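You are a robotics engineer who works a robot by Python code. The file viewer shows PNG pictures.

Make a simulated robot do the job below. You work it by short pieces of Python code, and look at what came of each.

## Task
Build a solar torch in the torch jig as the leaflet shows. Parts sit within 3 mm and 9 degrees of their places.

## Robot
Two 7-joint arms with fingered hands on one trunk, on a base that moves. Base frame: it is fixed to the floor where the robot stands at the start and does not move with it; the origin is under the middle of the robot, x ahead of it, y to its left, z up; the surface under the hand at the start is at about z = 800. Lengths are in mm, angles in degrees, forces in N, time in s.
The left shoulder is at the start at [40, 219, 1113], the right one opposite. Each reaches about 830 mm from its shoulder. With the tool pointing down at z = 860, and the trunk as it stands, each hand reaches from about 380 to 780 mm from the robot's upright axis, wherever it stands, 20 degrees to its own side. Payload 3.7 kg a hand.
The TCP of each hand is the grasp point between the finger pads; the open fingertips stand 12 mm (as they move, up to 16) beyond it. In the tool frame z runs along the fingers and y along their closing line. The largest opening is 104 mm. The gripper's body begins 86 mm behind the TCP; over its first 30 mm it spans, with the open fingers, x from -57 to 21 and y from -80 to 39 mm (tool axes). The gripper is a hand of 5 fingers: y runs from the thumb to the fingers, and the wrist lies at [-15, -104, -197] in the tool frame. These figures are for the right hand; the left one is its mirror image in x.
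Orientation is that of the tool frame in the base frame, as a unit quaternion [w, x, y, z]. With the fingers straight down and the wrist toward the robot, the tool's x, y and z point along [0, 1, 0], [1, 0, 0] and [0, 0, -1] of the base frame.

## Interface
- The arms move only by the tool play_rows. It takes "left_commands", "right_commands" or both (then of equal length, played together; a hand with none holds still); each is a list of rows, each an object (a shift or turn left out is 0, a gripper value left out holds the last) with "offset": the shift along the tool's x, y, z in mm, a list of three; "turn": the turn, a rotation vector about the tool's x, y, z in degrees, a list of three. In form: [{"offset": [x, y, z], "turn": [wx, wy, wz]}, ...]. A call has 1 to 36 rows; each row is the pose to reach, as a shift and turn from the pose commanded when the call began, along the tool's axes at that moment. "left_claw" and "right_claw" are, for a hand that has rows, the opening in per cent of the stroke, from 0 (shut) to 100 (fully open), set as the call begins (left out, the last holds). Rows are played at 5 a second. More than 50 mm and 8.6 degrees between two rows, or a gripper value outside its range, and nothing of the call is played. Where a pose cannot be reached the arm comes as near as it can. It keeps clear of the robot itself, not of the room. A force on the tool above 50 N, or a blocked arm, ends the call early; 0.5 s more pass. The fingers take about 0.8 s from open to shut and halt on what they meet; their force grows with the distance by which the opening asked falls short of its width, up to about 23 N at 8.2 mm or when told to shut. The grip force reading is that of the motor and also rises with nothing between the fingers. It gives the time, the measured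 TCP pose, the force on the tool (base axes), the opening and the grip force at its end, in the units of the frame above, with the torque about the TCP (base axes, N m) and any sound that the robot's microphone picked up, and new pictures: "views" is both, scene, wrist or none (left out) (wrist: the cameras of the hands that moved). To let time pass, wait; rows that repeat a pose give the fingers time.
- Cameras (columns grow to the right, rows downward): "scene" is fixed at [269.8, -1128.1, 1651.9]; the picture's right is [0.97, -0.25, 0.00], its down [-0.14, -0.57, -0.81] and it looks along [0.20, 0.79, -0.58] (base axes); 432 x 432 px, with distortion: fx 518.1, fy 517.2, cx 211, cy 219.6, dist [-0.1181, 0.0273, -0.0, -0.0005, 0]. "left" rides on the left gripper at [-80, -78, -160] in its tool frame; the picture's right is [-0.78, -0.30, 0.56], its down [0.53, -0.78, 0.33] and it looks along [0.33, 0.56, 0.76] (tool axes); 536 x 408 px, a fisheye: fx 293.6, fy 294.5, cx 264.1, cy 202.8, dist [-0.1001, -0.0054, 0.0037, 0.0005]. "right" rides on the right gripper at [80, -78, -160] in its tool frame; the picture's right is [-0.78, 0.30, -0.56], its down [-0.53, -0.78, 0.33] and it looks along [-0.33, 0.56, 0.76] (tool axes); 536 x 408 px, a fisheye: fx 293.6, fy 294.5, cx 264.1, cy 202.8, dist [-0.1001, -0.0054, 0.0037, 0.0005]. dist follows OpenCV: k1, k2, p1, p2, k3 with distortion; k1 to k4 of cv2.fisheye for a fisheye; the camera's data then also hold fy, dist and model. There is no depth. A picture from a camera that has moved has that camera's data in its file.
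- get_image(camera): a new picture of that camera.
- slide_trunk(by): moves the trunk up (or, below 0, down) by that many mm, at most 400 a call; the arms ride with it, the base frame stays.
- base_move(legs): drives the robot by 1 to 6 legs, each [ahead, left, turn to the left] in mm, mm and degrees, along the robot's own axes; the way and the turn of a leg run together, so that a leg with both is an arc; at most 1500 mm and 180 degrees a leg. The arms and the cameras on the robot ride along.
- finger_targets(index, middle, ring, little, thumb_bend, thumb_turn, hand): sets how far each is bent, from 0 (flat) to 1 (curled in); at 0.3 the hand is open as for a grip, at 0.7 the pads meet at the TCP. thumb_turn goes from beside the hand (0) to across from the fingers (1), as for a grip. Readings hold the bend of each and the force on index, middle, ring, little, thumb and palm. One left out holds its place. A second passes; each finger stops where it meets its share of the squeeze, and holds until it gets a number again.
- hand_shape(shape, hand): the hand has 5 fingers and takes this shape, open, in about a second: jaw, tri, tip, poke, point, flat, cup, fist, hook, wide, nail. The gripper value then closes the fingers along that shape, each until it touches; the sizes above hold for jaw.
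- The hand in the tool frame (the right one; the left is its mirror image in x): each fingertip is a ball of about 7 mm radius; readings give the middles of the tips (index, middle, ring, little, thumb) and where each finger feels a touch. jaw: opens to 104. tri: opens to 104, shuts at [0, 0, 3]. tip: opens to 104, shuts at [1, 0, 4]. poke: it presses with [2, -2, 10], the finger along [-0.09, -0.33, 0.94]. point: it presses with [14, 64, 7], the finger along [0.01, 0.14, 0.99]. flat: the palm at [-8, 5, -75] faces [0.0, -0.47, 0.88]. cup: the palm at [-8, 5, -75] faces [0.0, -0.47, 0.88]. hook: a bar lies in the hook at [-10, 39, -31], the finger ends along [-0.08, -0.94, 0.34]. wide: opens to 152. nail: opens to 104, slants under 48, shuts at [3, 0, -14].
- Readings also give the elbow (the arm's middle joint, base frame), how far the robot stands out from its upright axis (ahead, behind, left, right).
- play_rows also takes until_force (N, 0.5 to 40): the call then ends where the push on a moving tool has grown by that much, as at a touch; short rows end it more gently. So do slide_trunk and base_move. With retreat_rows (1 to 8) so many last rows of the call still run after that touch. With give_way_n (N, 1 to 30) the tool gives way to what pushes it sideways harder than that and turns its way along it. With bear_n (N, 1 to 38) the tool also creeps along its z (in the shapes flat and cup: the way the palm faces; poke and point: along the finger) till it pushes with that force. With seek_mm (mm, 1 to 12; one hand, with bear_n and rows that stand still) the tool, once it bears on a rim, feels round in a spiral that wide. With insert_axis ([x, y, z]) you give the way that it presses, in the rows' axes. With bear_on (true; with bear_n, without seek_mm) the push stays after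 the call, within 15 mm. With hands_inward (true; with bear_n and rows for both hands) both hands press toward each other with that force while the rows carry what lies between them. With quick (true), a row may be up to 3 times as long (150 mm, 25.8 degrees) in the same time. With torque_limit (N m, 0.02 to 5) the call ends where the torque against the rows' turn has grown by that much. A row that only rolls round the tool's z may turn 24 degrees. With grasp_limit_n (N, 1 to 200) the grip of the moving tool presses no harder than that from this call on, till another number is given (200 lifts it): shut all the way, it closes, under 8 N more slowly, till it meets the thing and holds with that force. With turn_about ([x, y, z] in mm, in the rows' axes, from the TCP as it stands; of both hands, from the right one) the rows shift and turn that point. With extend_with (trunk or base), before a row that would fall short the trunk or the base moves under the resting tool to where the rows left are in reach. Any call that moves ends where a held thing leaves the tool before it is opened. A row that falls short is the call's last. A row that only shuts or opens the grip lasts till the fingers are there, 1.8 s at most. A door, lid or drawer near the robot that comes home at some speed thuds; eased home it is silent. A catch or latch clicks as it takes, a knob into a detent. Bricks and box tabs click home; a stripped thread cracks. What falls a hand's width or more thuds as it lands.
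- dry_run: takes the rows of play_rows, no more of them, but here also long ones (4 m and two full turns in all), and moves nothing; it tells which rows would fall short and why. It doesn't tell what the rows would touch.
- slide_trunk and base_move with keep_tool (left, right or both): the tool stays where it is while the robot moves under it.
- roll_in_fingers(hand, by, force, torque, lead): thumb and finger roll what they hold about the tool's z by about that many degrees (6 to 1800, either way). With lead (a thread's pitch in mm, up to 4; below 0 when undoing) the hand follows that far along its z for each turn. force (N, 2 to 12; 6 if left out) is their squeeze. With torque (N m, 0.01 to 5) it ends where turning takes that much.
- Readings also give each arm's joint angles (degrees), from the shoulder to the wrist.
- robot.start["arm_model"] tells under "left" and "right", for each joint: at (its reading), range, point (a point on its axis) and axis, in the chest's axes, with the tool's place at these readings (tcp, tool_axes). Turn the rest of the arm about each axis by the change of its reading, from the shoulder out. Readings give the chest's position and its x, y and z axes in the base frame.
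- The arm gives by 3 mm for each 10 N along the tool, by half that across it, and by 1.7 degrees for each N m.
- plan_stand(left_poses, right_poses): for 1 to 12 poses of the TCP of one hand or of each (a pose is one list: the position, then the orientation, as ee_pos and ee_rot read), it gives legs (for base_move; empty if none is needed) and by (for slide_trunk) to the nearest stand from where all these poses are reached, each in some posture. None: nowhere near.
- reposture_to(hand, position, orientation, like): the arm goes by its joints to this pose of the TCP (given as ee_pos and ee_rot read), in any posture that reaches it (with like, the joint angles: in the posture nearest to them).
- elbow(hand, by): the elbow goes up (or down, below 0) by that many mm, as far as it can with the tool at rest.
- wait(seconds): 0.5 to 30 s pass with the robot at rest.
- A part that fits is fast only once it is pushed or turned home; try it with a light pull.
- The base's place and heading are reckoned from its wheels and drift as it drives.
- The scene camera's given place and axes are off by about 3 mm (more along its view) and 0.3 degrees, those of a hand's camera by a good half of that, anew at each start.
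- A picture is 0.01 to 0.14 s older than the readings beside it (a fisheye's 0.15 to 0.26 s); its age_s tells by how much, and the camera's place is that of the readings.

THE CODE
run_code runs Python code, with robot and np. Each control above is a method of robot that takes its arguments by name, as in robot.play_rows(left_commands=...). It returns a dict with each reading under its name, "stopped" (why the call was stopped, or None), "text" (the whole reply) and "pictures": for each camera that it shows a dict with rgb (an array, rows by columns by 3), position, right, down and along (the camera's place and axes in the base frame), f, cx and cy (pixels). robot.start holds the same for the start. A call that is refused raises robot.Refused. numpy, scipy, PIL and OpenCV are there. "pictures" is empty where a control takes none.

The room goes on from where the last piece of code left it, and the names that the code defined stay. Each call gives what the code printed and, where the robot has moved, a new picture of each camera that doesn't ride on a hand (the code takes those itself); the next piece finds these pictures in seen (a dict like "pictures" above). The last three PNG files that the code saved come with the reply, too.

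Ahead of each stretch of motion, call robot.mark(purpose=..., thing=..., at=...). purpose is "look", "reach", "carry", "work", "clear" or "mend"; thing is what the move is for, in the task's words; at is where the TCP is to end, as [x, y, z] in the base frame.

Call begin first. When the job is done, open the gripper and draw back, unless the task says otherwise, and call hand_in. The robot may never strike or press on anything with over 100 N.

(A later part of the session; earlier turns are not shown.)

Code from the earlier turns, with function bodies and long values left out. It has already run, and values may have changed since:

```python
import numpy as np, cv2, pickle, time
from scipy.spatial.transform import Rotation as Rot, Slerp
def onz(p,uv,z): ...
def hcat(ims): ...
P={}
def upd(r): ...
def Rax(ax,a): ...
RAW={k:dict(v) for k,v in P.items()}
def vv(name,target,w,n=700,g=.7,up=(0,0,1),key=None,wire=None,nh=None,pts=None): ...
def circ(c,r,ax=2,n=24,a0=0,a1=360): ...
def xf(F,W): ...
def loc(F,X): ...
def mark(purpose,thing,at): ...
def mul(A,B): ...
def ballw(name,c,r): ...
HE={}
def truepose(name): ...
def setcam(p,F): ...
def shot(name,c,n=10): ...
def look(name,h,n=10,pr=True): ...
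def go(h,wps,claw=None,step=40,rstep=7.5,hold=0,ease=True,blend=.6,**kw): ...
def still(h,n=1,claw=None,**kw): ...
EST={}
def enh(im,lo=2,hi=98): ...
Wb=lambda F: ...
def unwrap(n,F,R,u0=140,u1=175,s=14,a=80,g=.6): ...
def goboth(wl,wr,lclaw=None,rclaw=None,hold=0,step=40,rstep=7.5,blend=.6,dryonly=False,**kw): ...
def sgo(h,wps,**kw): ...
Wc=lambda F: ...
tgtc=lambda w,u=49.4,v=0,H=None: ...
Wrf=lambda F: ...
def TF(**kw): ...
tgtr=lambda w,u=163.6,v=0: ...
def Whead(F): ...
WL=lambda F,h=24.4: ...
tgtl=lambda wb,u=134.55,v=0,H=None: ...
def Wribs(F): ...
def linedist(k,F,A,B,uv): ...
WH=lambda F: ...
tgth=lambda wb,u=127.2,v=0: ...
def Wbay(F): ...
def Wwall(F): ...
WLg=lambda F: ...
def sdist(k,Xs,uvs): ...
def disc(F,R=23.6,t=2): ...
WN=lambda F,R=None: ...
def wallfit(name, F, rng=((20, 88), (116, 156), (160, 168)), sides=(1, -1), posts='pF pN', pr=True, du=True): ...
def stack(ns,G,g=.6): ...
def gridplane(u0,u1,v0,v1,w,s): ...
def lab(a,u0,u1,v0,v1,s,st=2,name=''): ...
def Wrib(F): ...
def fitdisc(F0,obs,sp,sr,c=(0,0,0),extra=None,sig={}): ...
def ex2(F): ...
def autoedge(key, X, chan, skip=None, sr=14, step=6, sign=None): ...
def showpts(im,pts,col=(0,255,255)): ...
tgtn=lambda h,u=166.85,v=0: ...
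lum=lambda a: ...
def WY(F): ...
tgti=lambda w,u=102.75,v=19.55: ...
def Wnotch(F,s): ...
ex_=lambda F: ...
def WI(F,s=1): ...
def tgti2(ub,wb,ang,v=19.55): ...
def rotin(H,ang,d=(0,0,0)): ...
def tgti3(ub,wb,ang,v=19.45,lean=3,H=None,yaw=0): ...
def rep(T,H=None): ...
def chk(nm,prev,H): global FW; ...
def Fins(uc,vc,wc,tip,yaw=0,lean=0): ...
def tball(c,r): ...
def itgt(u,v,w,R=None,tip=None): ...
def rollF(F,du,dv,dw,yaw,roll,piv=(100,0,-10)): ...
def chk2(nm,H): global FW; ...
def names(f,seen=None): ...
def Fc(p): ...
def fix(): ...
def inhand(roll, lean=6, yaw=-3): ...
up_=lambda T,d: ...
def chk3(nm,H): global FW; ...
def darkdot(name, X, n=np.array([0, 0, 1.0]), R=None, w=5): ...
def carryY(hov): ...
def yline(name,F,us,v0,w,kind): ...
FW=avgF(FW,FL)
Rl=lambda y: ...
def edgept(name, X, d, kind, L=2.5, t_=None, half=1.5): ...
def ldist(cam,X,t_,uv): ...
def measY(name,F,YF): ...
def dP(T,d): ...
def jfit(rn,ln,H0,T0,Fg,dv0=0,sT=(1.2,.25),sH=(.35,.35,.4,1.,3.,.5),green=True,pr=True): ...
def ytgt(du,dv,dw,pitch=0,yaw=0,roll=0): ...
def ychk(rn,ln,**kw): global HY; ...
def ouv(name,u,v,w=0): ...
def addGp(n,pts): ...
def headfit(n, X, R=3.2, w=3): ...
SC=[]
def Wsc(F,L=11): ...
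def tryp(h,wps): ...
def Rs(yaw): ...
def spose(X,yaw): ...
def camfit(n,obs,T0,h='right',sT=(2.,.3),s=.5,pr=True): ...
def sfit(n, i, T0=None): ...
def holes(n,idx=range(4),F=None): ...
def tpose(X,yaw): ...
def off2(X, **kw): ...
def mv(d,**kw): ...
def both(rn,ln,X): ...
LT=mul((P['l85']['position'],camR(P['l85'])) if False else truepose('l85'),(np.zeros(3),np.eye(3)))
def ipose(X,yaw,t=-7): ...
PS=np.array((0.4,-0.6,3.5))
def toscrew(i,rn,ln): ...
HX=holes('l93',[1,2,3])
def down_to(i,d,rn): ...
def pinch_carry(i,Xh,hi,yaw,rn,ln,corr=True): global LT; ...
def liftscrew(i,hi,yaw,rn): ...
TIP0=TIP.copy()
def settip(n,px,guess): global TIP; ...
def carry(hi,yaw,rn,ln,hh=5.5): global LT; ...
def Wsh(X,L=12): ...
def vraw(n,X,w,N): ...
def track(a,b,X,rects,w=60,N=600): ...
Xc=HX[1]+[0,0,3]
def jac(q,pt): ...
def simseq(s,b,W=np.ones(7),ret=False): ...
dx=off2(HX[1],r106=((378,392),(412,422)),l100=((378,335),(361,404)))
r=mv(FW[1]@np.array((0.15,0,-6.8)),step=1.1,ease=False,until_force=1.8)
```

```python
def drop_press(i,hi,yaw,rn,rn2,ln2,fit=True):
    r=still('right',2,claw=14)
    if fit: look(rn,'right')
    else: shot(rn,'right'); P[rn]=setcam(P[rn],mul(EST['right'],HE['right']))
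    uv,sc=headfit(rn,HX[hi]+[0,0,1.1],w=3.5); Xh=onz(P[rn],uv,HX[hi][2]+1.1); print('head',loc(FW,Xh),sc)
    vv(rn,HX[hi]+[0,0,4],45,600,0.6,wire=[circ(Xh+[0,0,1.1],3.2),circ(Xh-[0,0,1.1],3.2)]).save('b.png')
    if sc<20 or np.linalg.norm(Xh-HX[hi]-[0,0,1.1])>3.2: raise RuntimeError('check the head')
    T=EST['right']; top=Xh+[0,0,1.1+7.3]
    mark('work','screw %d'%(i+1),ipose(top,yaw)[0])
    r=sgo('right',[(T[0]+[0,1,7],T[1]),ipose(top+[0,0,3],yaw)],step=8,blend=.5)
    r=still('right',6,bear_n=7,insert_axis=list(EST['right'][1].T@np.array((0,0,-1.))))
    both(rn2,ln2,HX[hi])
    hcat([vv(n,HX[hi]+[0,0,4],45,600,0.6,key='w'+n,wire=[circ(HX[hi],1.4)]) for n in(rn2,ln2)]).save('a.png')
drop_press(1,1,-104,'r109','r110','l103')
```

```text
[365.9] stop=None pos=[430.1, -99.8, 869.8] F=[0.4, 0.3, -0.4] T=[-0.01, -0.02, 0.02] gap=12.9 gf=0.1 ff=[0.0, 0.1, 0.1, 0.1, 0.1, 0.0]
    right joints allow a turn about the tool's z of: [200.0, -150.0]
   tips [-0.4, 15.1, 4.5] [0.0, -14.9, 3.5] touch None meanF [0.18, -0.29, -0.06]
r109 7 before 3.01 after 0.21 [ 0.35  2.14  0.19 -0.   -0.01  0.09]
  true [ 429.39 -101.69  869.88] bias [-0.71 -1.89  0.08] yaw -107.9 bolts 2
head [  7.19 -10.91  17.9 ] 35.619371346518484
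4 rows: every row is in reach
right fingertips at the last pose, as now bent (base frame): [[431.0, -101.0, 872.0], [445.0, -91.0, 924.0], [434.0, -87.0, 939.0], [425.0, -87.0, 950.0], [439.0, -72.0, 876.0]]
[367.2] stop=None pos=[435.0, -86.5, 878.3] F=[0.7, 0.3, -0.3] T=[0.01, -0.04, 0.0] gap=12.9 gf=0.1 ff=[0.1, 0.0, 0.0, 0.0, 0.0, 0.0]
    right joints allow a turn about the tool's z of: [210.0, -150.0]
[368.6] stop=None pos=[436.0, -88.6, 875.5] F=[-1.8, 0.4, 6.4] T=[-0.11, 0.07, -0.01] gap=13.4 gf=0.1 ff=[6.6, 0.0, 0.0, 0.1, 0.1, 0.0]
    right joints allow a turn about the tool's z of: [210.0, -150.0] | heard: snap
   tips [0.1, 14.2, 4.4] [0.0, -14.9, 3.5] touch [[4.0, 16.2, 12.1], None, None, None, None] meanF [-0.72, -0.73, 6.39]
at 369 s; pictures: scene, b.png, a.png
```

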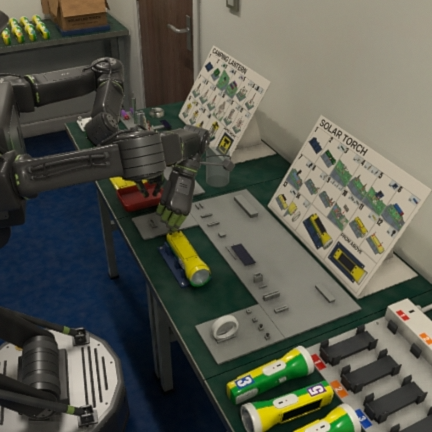

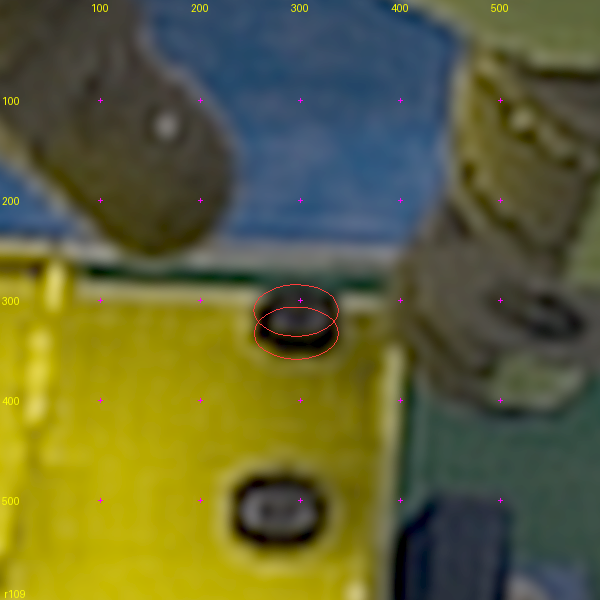

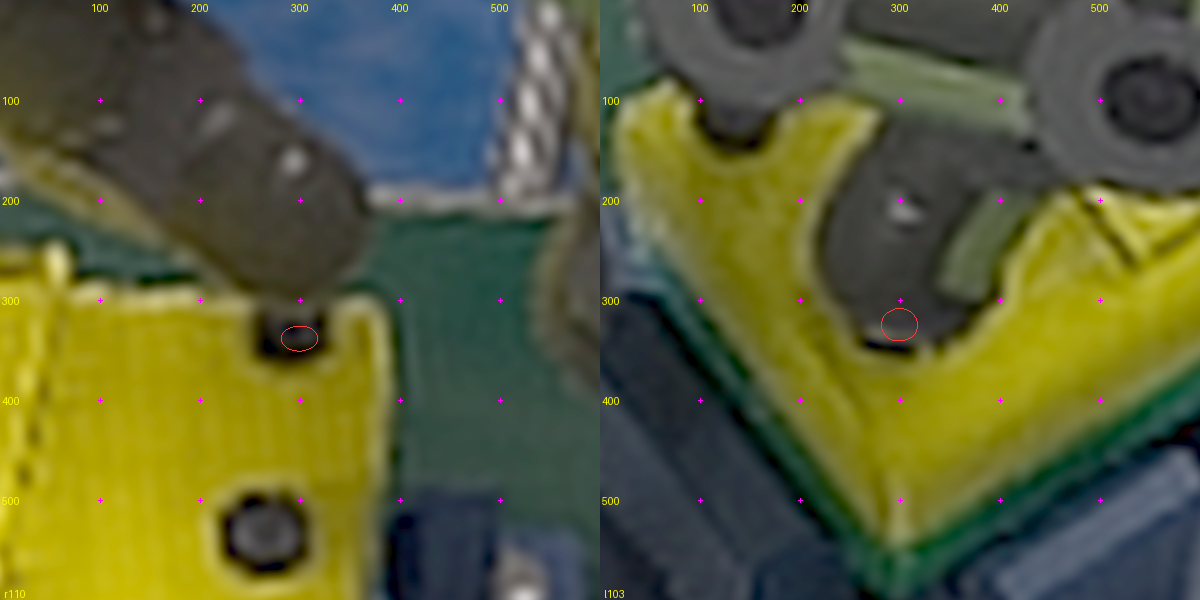

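```python
EST['right']=(EST['right'][0]+[0,0,-2.2],EST['right'][1])
def toscrew(i,rn,ln):
    T=EST['right']
    mark('reach','screw %d'%(i+1),spose(SC[i]+[0,0,.6],-55)[0])
    up1=T[0]+[2,-3,20]; 
    wps=[(up1,T[1]),(np.array((535,-280,899.)),Rs(-68)),spose(SC[i]+[0,3,32],-55),spose(SC[i]+[0,0,12],-55)]
    r=sgo('right',wps,claw=16,step=32,hold=3)
    T,Xh=sfit(rn,i)
    look(ln,'left',pr=False)
    hcat([vv(rn,SC[i],50,700,0.6,wire=Wsc((SC[i],np.eye(3)),12)),vv(ln,xf(FW,(60,0,15)),150,700,0.7)]).save('a.png'); return Xh
Xh=toscrew(2,'r111','l104')
HX.update(holes('l104',[2,3]))
```

```text
14 rows: every row is in reach
right fingertips at the last pose, as now bent (base frame): [[575.0, -425.0, 833.0], [572.0, -402.0, 882.0], [560.0, -405.0, 896.0], [552.0, -409.0, 907.0], [559.0, -401.0, 832.0]]
[372.7] stop=None pos=[568.1, -411.7, 836.1] F=[-0.3, 0.0, -0.6] T=[0.02, -0.03, -0.01] gap=16.7 gf=0.0 ff=[0.0, 0.0, 0.1, 0.2, 0.1, 0.0]
    right joints allow a turn about the tool's z of: [50.0, -60.0]
r111 camfit [-0.92 -0.31  1.3   0.    0.08 -0.03] res [ 1.5 -0.4  0.   0.6 -0.3 -0.  -0.3  0. ] sd [0.33 0.32 0.49]
n 4 head [ 0.11 -1.34  0.  ] score 80 head-pinch (x,y,up) [ -0.15   1.77 -13.24]
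  hole 2 [117.31  10.4   16.8 ] 0.03
  hole 3 [117.15 -11.55  16.8 ] 0.03
at 373 s; pictures: scene, a.png
```

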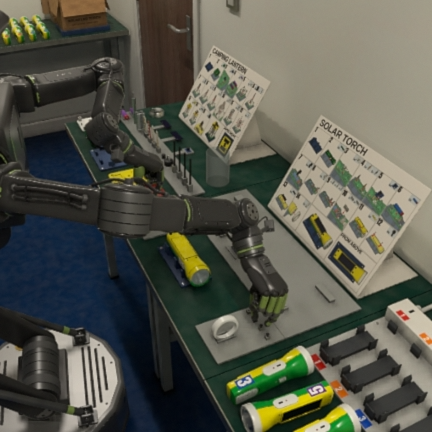

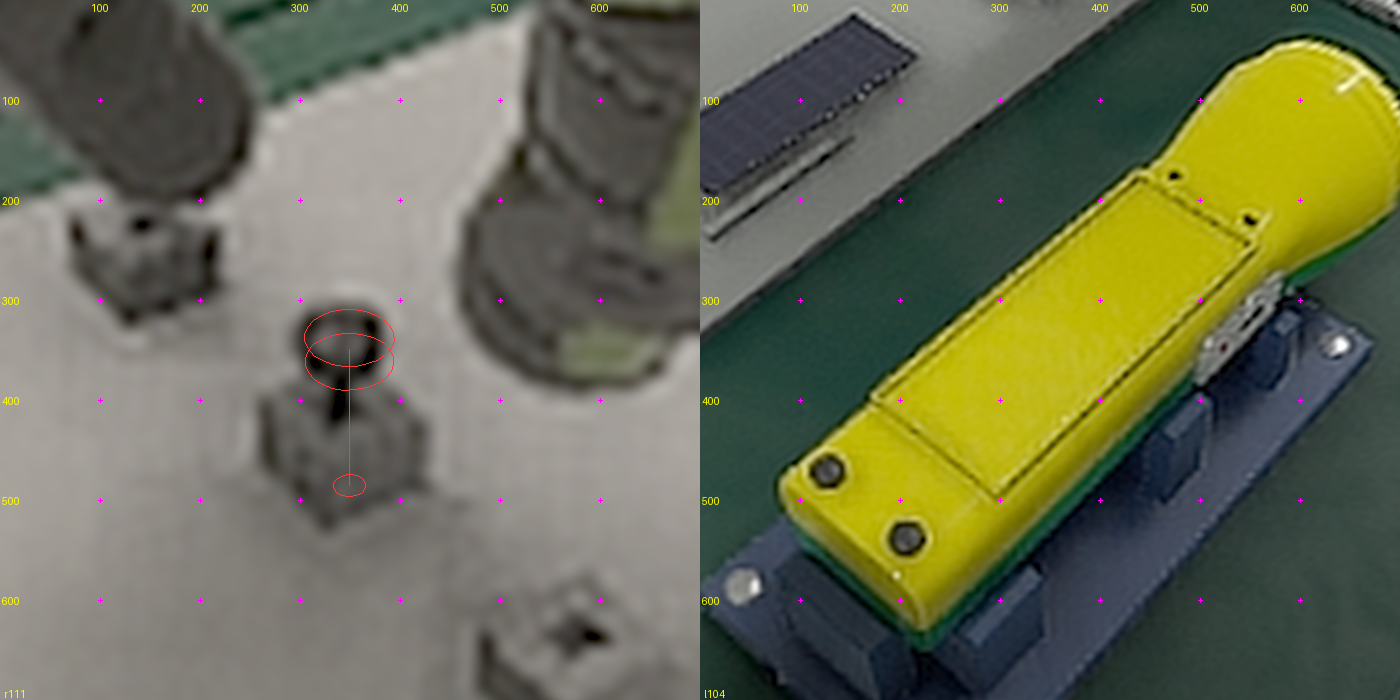

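```python
def down_to(i,Xh,rn):
    r=sgo('right',[spose(Xh+[0,0,0.3],-55)],step=6,hold=3)
    T,Xh=sfit(rn,i)
    tp=xf(T,np.array(RAW[rn]['st']['right_fingertips'])[[0,4]])
    vv(rn,Xh,50,700,0.6,wire=Wsc((Xh,np.eye(3)),12)+[ballw(rn,c,6.8) for c in tp]+[circ(xf(T,PS),.5)]).save('a.png'); return Xh
Xh=down_to(2,SC[2]+[0,-1.0,0],'r112')
```

```text
4 rows: every row is in reach
right fingertips at the last pose, as now bent (base frame): [[577.0, -427.0, 820.0], [573.0, -403.0, 869.0], [561.0, -407.0, 883.0], [553.0, -410.0, 894.0], [559.0, -401.0, 819.0]]
[374.2] stop=None pos=[568.4, -413.0, 823.4] F=[0.0, 0.3, 0.3] T=[0.0, 0.01, 0.0] gap=16.7 gf=0.0 ff=[0.0, 0.1, 0.0, 0.0, 0.0, 0.1]
    right joints allow a turn about the tool's z of: [40.0, -60.0]
r112 camfit [ 1.09  1.46 -0.25 -0.03  0.16 -0.04] res [ 1.6 -0.5 -0.1  0.5 -0.3  0.1 -0.4  0. ] sd [0.31 0.33 0.49]
n 4 head [ 0.06 -1.42  0.  ] score 76 head-pinch (x,y,up) [-2.34  1.24  0.13]
at 374 s; pictures: scene, a.png
```

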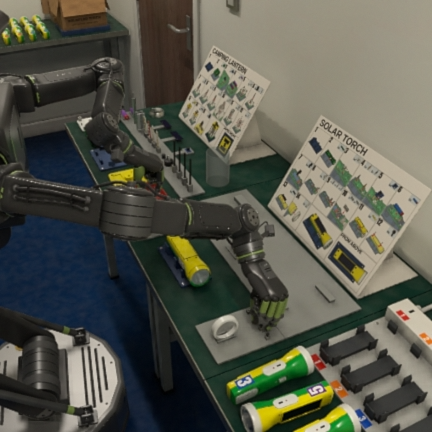

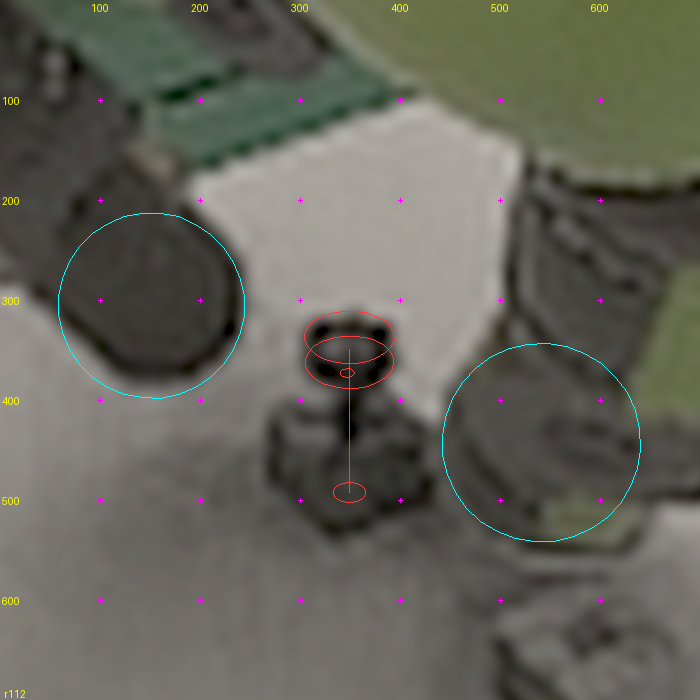

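```python
def nudge(i,Xh,rn):
    r=go('right',[spose(Xh+[0,0,0.3],-55)],step=6,hold=3)
    T,Xh=sfit(rn,i)
    tp=xf(T,np.array(RAW[rn]['st']['right_fingertips'])[[0,4]])
    vv(rn,Xh,50,700,0.6,wire=Wsc((Xh,np.eye(3)),12)+[ballw(rn,c,6.8) for c in tp]+[circ(xf(T,PS),.5)]).save('a.png'); return Xh
Xh=nudge(2,Xh+[.2,.2,0],'r113')
```

```text
[375.1] stop=None pos=[567.4, -414.8, 823.3] F=[-0.3, 0.2, -0.5] T=[0.02, -0.03, 0.01] gap=16.7 gf=0.0 ff=[0.0, 0.0, 0.0, 0.0, 0.1, 0.1]
    right joints allow a turn about the tool's z of: [50.0, -60.0]
r113 camfit [-0.11 -1.11  0.46  0.06  0.07  0.2 ] res [ 1.6 -0.4 -0.2  0.4 -0.9 -0.2] sd [0.34 0.69 0.54]
n 3 head [-0.12 -1.54  0.  ] score 81 head-pinch (x,y,up) [ 0.05 -0.59 -0.56]
at 375 s; pictures: scene, a.png
```

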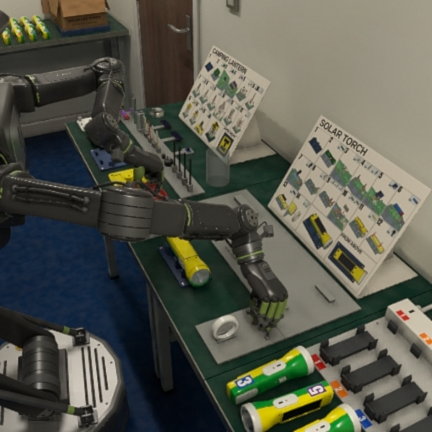

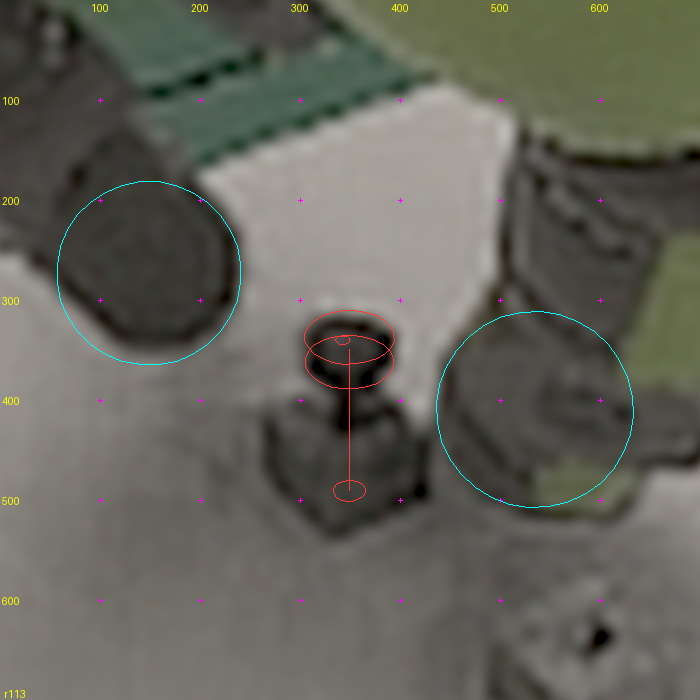

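```python
r=still('right',1,claw=0,grasp_limit_n=3.6)
TIP=TIP0+np.array((.8,0,0))
liftscrew(2,2,-122,'r114')
```

```text
[376.2] stop=None pos=[567.3, -414.7, 823.3] F=[0.0, 0.8, 1.1] T=[0.02, -0.02, -0.03] gap=4.3 gf=3.6 ff=[3.0, 0.0, 0.0, 0.1, 3.0, 0.0]
    right joints allow a turn about the tool's z of: [50.0, -60.0]
   tips [0.9, 8.5, 3.7] [0.0, -9.0, 3.0] touch [[1.5, 4.3, 4.2], None, None, None, [1.1, -3.3, 3.4]] meanF [-0.18, 0.12, 0.18]
6 rows: every row is in reach
right fingertips at the last pose, as now bent (base frame): [[570.0, -419.0, 850.0], [570.0, -400.0, 903.0], [558.0, -404.0, 916.0], [551.0, -407.0, 925.0], [560.0, -405.0, 850.0]]
[377.9] stop=None pos=[565.7, -412.2, 853.2] F=[0.1, 0.5, -0.4] T=[0.03, 0.01, 0.03] gap=2.7 gf=4.3 ff=[4.3, 0.1, 0.0, 0.0, 4.2, 0.0]
    right joints allow a turn about the tool's z of: [50.0, -60.0]
[0.9, 8.5, 3.7] [0.0, -9.0, 3.0] [[1.2, 3.8, 3.2], None, None, None, [0.8, -2.9, 3.2]]
at 378 s; pictures: scene, a.png
```

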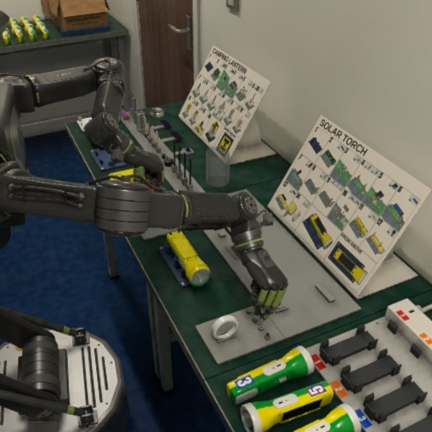

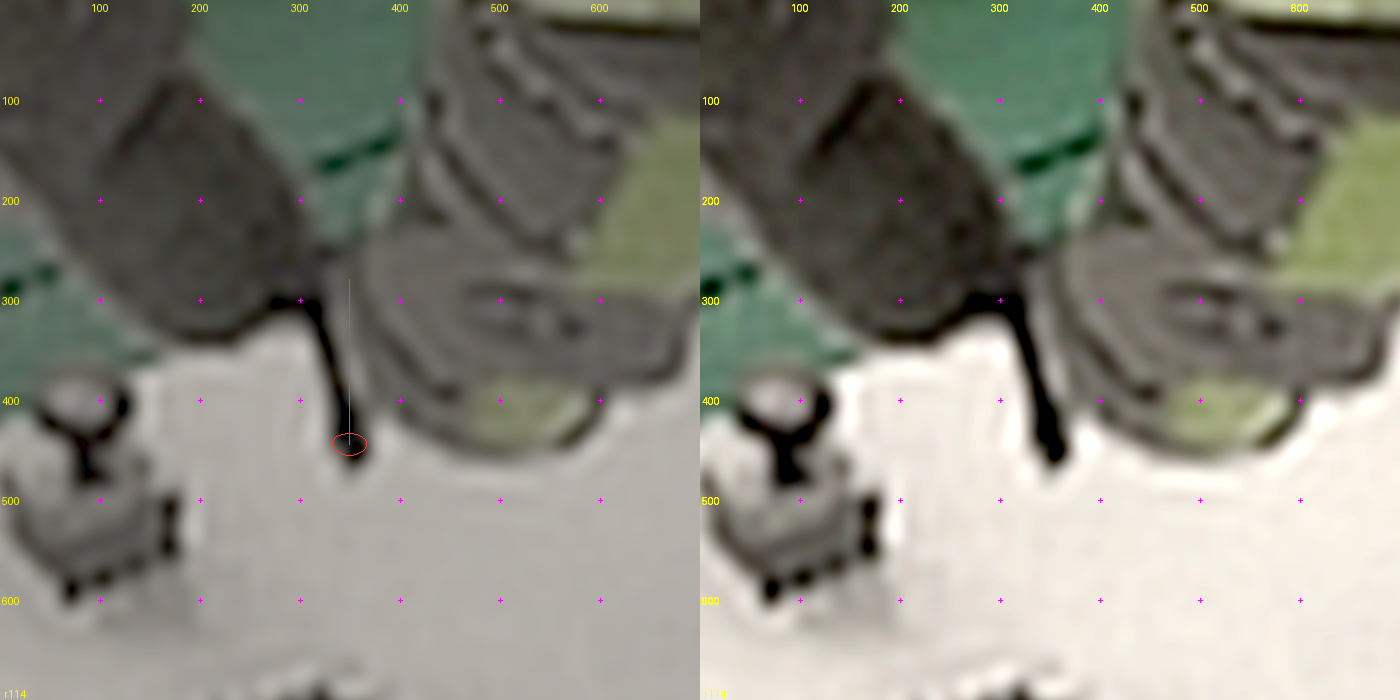

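```python
def carry(hi,yaw,rn,ln,hh=5.5):
    global LT
    hv_=tpose(HX[hi]+[0,0,hh],yaw)
    r=sgo('right',[(np.array((545,-330,893.)),Rs(-55+(yaw+55)*.3),30),(hv_[0]+[5,-10,22],hv_[1],30),(hv_[0]+[0,0,9],hv_[1],9),(*hv_,5)],step=30,hold=3,blend=.4)
    print(r['right_fingertips'][0],r['right_fingertips'][4],r.get('right_touch'))
    look(rn,'right'); look(ln,'left',pr=False); LT=truepose(ln)
    hcat([enh(vv(n,HX[hi]+[0,0,7],30,750,0.6),.5,97) for n in(rn,ln)]).save('a.png')
    hcat([vv(n,HX[hi]+[0,0,6],70,720,0.6,key='w'+n) for n in(rn,ln)]).save('b.png')
settip('r114',(353,457),TIP)
carry(2,-122,'r115','l105',6)
```

```text
TIP [ 5.26 -1.78 15.52]
15 rows: every row is in reach
right fingertips at the last pose, as now bent (base frame): [[468.0, -213.0, 876.0], [488.0, -206.0, 933.0], [478.0, -197.0, 945.0], [472.0, -191.0, 955.0], [477.0, -197.0, 876.0]]
[382.2] stop=None pos=[474.1, -204.9, 879.7] F=[0.2, -0.5, -0.5] T=[-0.01, 0.01, -0.02] gap=2.7 gf=3.3 ff=[4.0, 0.0, 0.0, 0.1, 4.0, 0.1]
    right joints allow a turn about the tool's z of: [20.0, -150.0]
[2.2, 7.2, 3.8] [0.9, -10.2, 3.2] [[0.9, 3.3, 4.3], None, None, None, [1.5, -4.2, 4.4]]
r115 7 before 0.97 after 0.15 [-0.62  0.42 -0.31 -0.06  0.06  0.05]
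  true [ 472.33 -205.68  880.99] bias [-1.77 -0.78  1.29] yaw -122.2 bolts 2
at 382 s; pictures: scene, a.png, b.png
```

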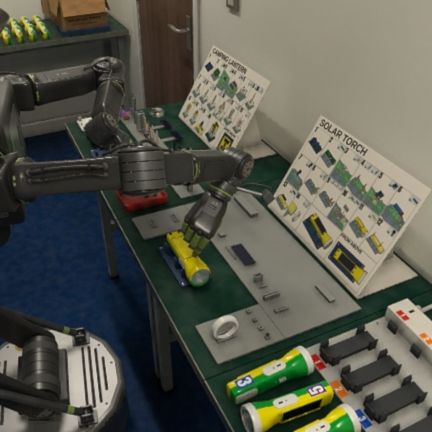

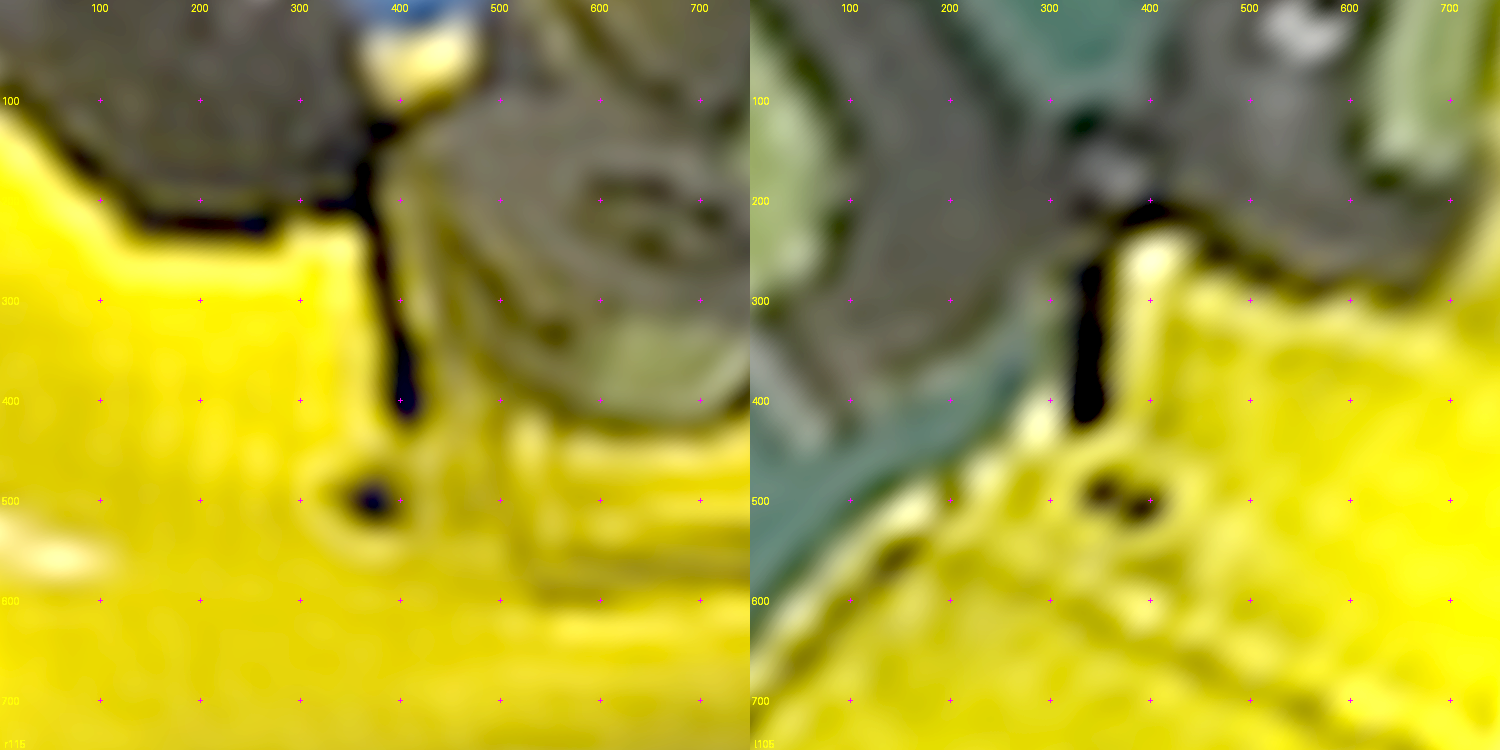

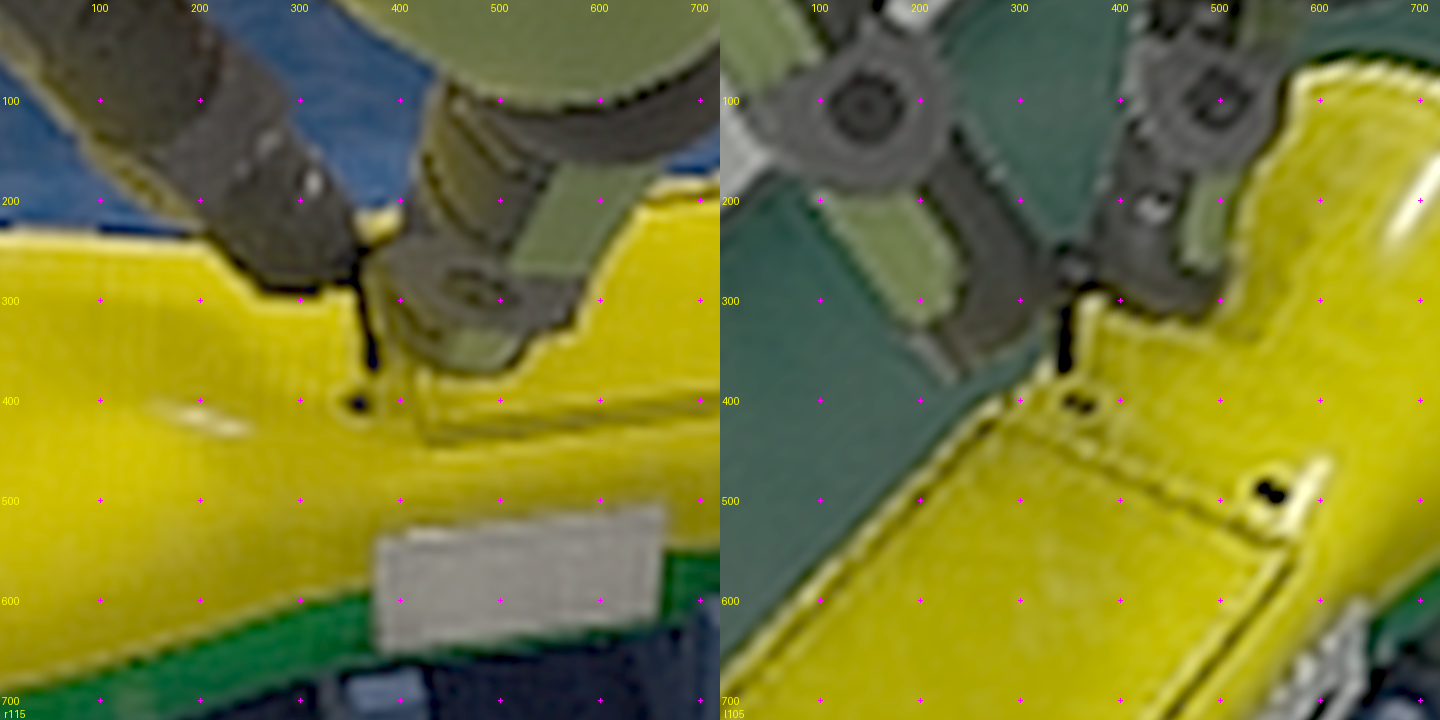

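```python
dx=off2(HX[2],r115=((408,408),(370,502)),l105=((337,410),(372,499)))
ax=off2(HX[2]+[0,0,12],r115=((372,170),(408,408)),l105=((353,175),(337,410))); ax/=np.linalg.norm(ax); print('lean',np.degrees(np.arccos(ax[2])))
def straighten(hi,dx,ax,hh,frac=.8,hold=3):
    global TIP
    T=EST['right']; Xt=xf(T,TIP); rv=np.cross(ax,[0,0,1.]); R_=Rot.from_rotvec(rv*frac).as_matrix()@T[1]
    print('tip in tool by stereo',loc(T,HX[hi]+dx),'used',TIP)
    return sgo('right',[(Xt-dx+[0,0,hh]-R_@TIP,R_)],step=4,hold=hold,rstep=5)
r=straighten(2,dx,ax,2.8)
def both2(rn,ln,X):
    shot(rn,'right'); P[rn]=setcam(P[rn],mul(EST['right'],HE['right']))
    shot(ln,'left'); P[ln]=setcam(P[ln],mul(LT,HE['left']))
    hcat([enh(vv(n,X+[0,0,7],30,750,0.6),.5,97) for n in(rn,ln)]).save('a.png')
both2('r116','l106',HX[2])
import os; os.remove('b.png')
```

```text
tip-hole base [0.65 1.48 5.68] uvw [-1.34  0.92  5.68] res px [-1.7 -1.  -1.6  1.1] sd [0.11 0.1  0.12]
tip-hole base [ 0.14 -1.27 11.92] uvw [ 1.28 -0.1  11.92] res px [ 3.7  2.3  3.6 -2.5] sd [0.11 0.09 0.11]
lean 6.136563575731926
tip in tool by stereo [ 6.08 -2.19 14.62] used [ 5.26 -1.78 15.52]
1 rows: every row is in reach
right fingertips at the last pose, as now bent (base frame): [[469.0, -213.0, 873.0], [486.0, -202.0, 930.0], [476.0, -192.0, 943.0], [470.0, -185.0, 951.0], [478.0, -197.0, 873.0]]
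[383.2] stop=None pos=[472.5, -204.9, 876.3] F=[-0.5, 0.7, 0.4] T=[0.0, -0.02, 0.0] gap=0.3 gf=3.3 ff=[3.8, 0.0, 0.1, 0.0, 3.8, 0.0]
    right joints allow a turn about the tool's z of: [20.0, -150.0]
at 383 s; pictures: scene, a.png
```

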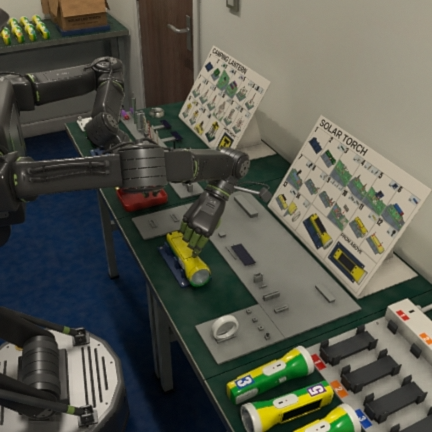

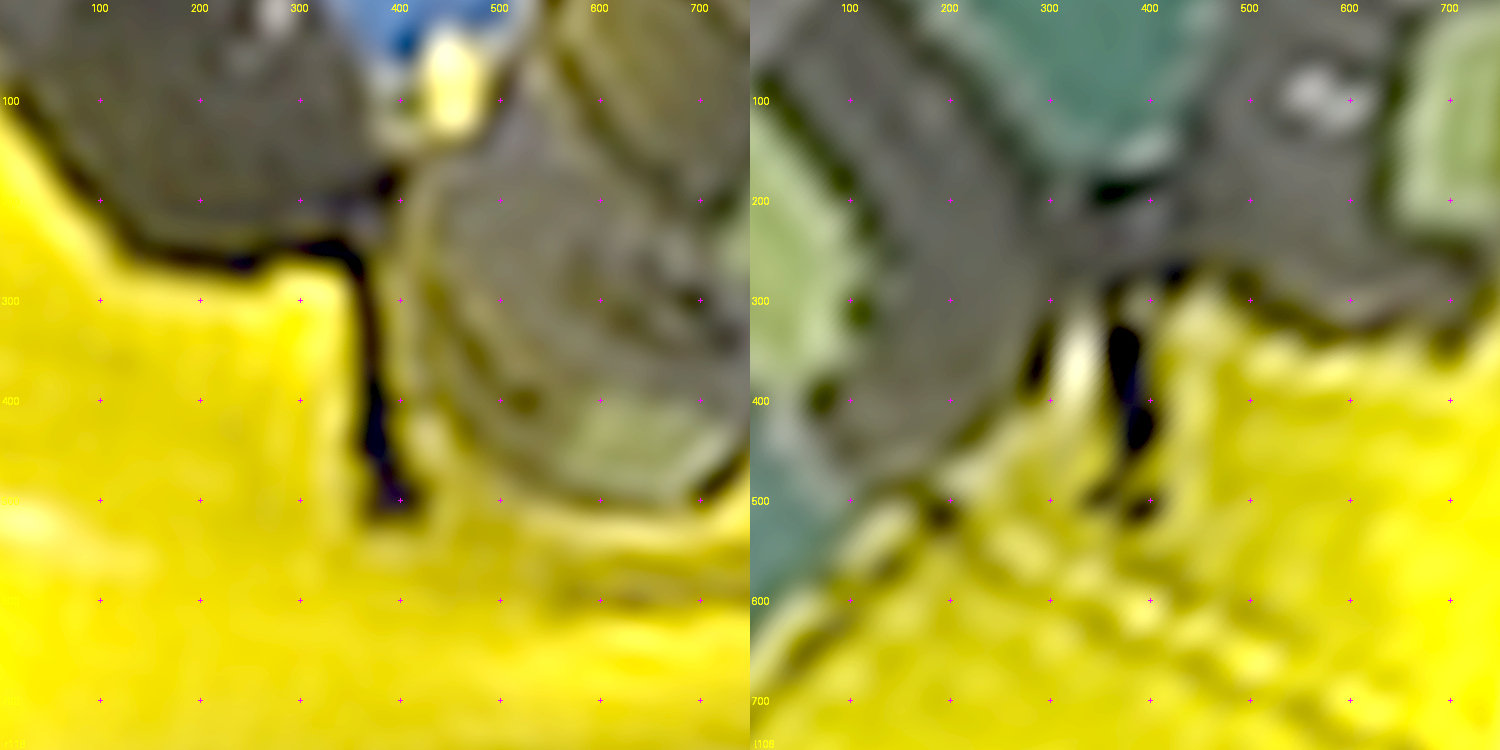

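```python
dx=off2(HX[2],r116=((382,456),(393,503)),l106=((386,452),(372,499)))
r=mv(-dx*[1,1,0]+[0,0,-.8],step=4,hold=3)
print(r['right_fingertips'][0],r['right_fingertips'][4],r.get('right_touch'))
both2('r117','l107',HX[2])
print(track('l106','l107',HX[2]+[0,0,3],[(130,150,270,300),(330,130,480,260),(250,380,520,500)]))
print(track('r116','r117',HX[2]+[0,0,3],[(250,400,580,560)]))
```

```text
tip-hole base [-0.2  -0.53  2.39] uvw [ 0.48 -0.29  2.39] res px [-1.6 -1.  -1.5  1.1] sd [0.11 0.1  0.12]
[384.1] stop=None pos=[473.2, -205.3, 877.0] F=[-0.1, 0.9, -0.4] T=[0.01, 0.02, 0.04] gap=0.4 gf=3.5 ff=[3.9, 0.0, 0.1, 0.0, 3.9, 0.1]
    right joints allow a turn about the tool's z of: [20.0, -150.0]
[2.2, 7.2, 3.8] [0.6, -10.2, 3.5] [[1.3, 3.2, 3.5], None, None, None, [1.1, -4.3, 3.6]]
[(np.float64(0.0), np.float64(1.2), 0.96), (np.float64(-0.4), np.float64(0.7), 0.93), (np.float64(0.0), np.float64(0.0), 0.98)]
[(np.float64(0.3), np.float64(-0.1), 0.98)]
at 384 s; pictures: scene, a.png
```

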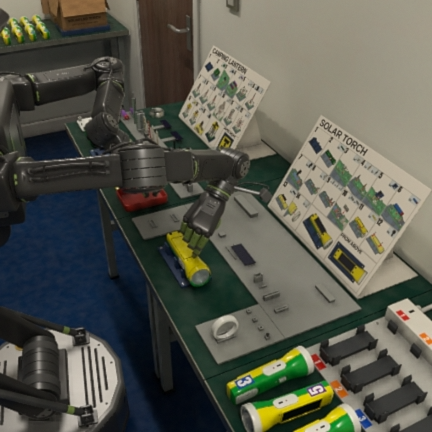

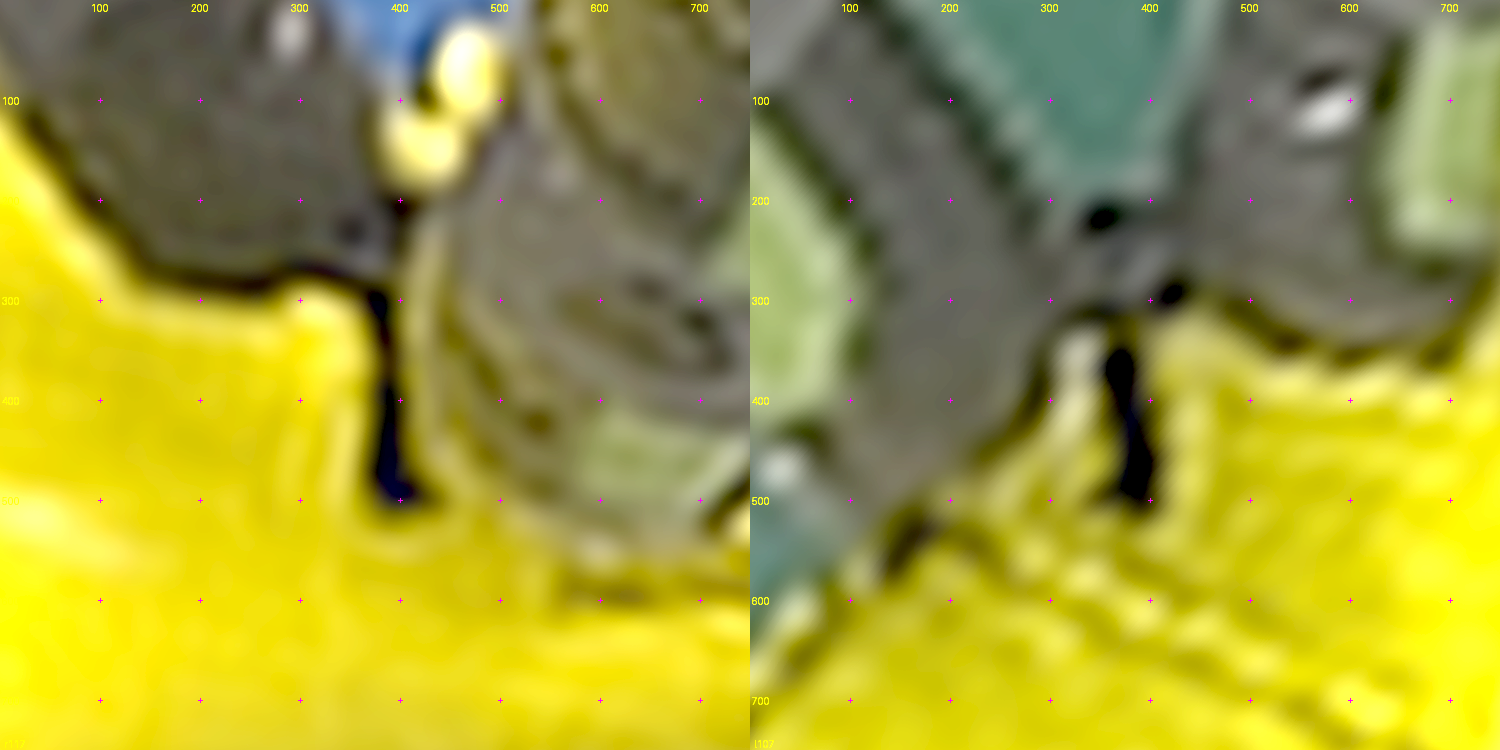

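```python
dx=off2(HX[2],r117=((393,474),(400,501)),l107=((385,476),(372,499)))
def insert(dx,depth=4.6):
    T=EST['right']; a=T[0]-dx*[1,1,0]+[0,0,-.2]
    return go('right',[(a,T[1],.3),(a+[0,0,-dx[2]-depth+.2],T[1],1.0)],ease=False,blend=0,until_force=1.8)
r=insert(dx,4.2)
both2('r118','l108',HX[2])
```

```text
tip-hole base [-0.31 -0.36  1.21] uvw [ 0.3  -0.37  1.21] res px [-1.4 -0.9 -1.3  1. ] sd [0.11 0.1  0.12]
[385.8] stop=stopped in row 6 (right hand): the force on the tool changed by as much as was asked; the commanded pose now lies on the row's line, as far along as the tool got pos=[474.7, -204.7, 874.9] F=[0.2, -0.7, 0.8] T=[0.01, 0.01, -0.02] gap=0.3 gf=3.2 ff=[4.0, 0.0, 0.0, 0.0, 4.5, 0.0]
    right joints allow a turn about the tool's z of: [20.0, -150.0] | stopped in row 6 (right hand): the force on the tool changed by as much as was asked; the commanded pose now lies on the row's line, as far along as the tool got
at 386 s; pictures: scene, a.png
```

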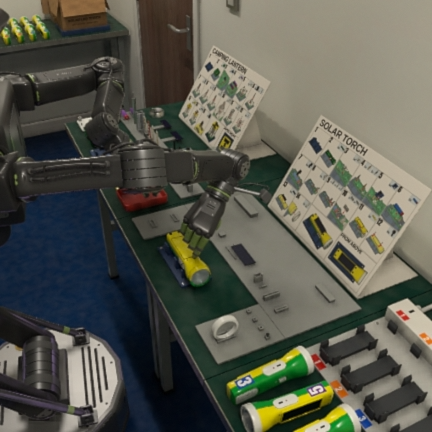

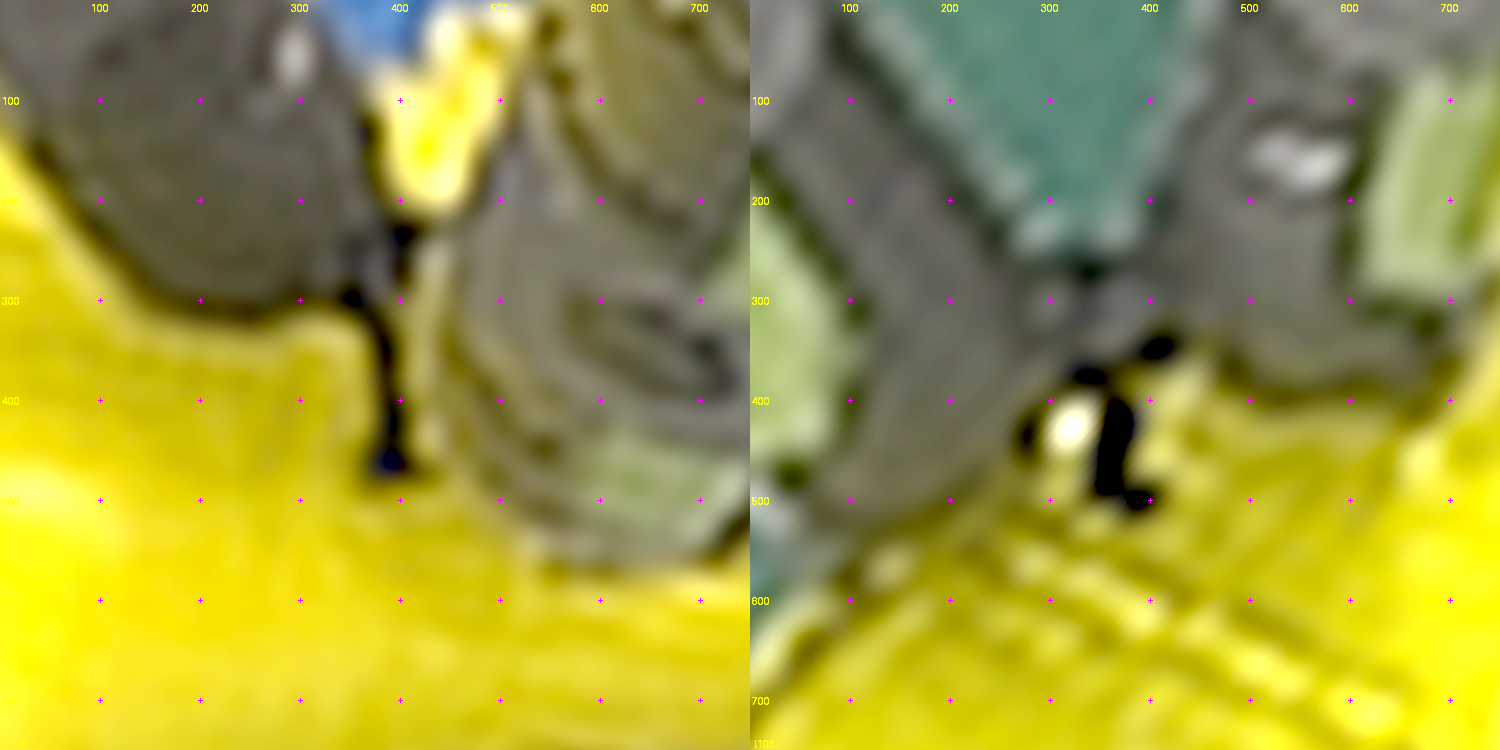

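```python
print(r['right_fingertips'][0],r['right_fingertips'][4],r.get('right_touch'),r['right_finger forces'])
look('r118','right'); T=EST['right']
tp=xf(T,np.array(r['right_fingertips'])[[0,4]]); print(np.round(loc(FW,tp),1), loc(FW,xf(T,TIP)), loc(FW,HX[2]))
hcat([vv(n,HX[2]+[0,0,5],50,750,0.6,key='w'+n,wire=[ballw(n,c,7) for c in tp]) for n in('r118','l108')]).save('a.png')
```

```text
[2.2, 7.2, 3.8] [0.6, -10.2, 3.5] [[1.0, 3.0, 4.5], None, None, None, [0.8, -5.1, 4.5]] [4.0, 0.0, 0.0, 0.0, 4.5, 0.0]
r118 5 before 1.33 after 0.42 [ 0.18  1.29  0.76 -0.01  0.01 -0.02]
  true [ 472.23 -205.46  874.67] bias [-2.47 -0.76 -0.23] yaw -122.4 bolts 1
[[122.7   5.6  28.6]
 [109.1  16.4  27.4]] [116.64  10.1   15.61] [117.31  10.4   16.8 ]
at 386 s; pictures: a.png
```

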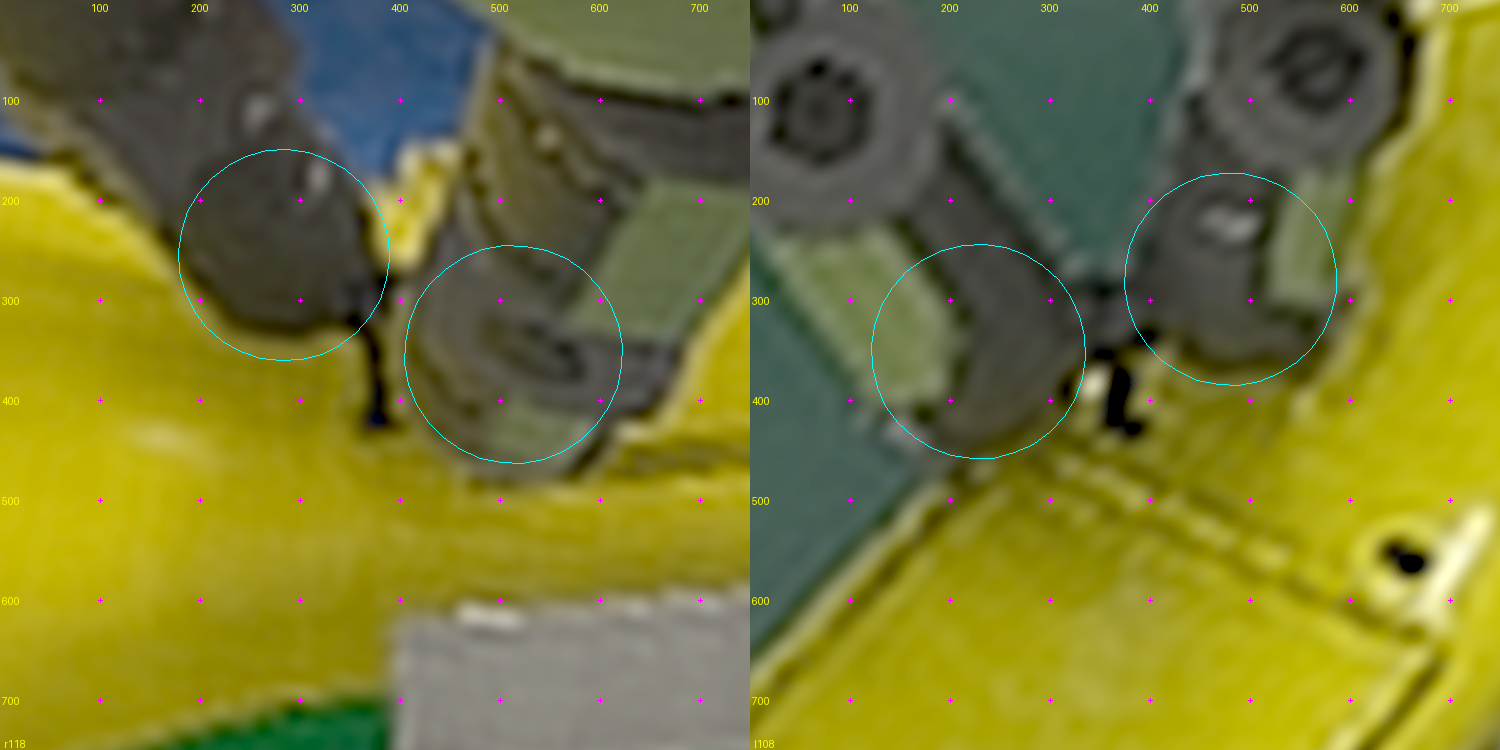

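```python
T=EST['right']; yh=T[1][:,1]*[1,1,0]; yh/=np.linalg.norm(yh); axr=np.cross([0,0,1.],yh)   # +angle lowers the index side
Rr_=Rax(axr,8); piv_=xf(T,TIP)+[0,0,1.5]
a=(piv_+Rr_@(T[0]-piv_)+[0,0,-.6],Rr_@T[1])
print(loc(FW,xf(a,np.array(r['right_fingertips'])[[0,4]])))
r=go('right',[(*a,1.),(a[0]+[0,0,-2.4],a[1],.8)],rstep=3,ease=False,blend=0,until_force=2.2)
print(r['right_fingertips'][0],r['right_fingertips'][4],r.get('right_touch'))
both2('r119','l109',HX[2])
print(track('l108','l109',HX[2]+[0,0,3],[(130,170,270,320),(330,150,480,280),(250,380,520,500)]))
```

```text
[[123.84   4.52  26.88]
 [110.22  15.4   28.11]]
[387.3] stop=stopped in row 5 (right hand): the force on the tool changed by as much as was asked; the commanded pose now lies on the row's line, as far along as the tool got pos=[471.8, -205.8, 872.9] F=[0.0, 0.1, 1.3] T=[0.02, 0.02, -0.01] gap=0.1 gf=3.9 ff=[5.2, 0.0, 0.1, 0.0, 4.1, 0.0]
    right joints allow a turn about the tool's z of: [200.0, -150.0] | stopped in row 5 (right hand): the force on the tool changed by as much as was asked; the commanded pose now lies on the row's line, as far along as the tool got
[2.2, 7.2, 3.8] [0.6, -10.2, 3.5] [[2.4, 4.7, 6.3], None, None, None, [1.0, -4.8, 3.9]]
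[(np.float64(3.2), np.float64(-2.1), 0.85), (np.float64(3.0), np.float64(0.9), 0.89), (np.float64(0.9), np.float64(0.0), 0.87)]
at 387 s; pictures: scene, a.png
```

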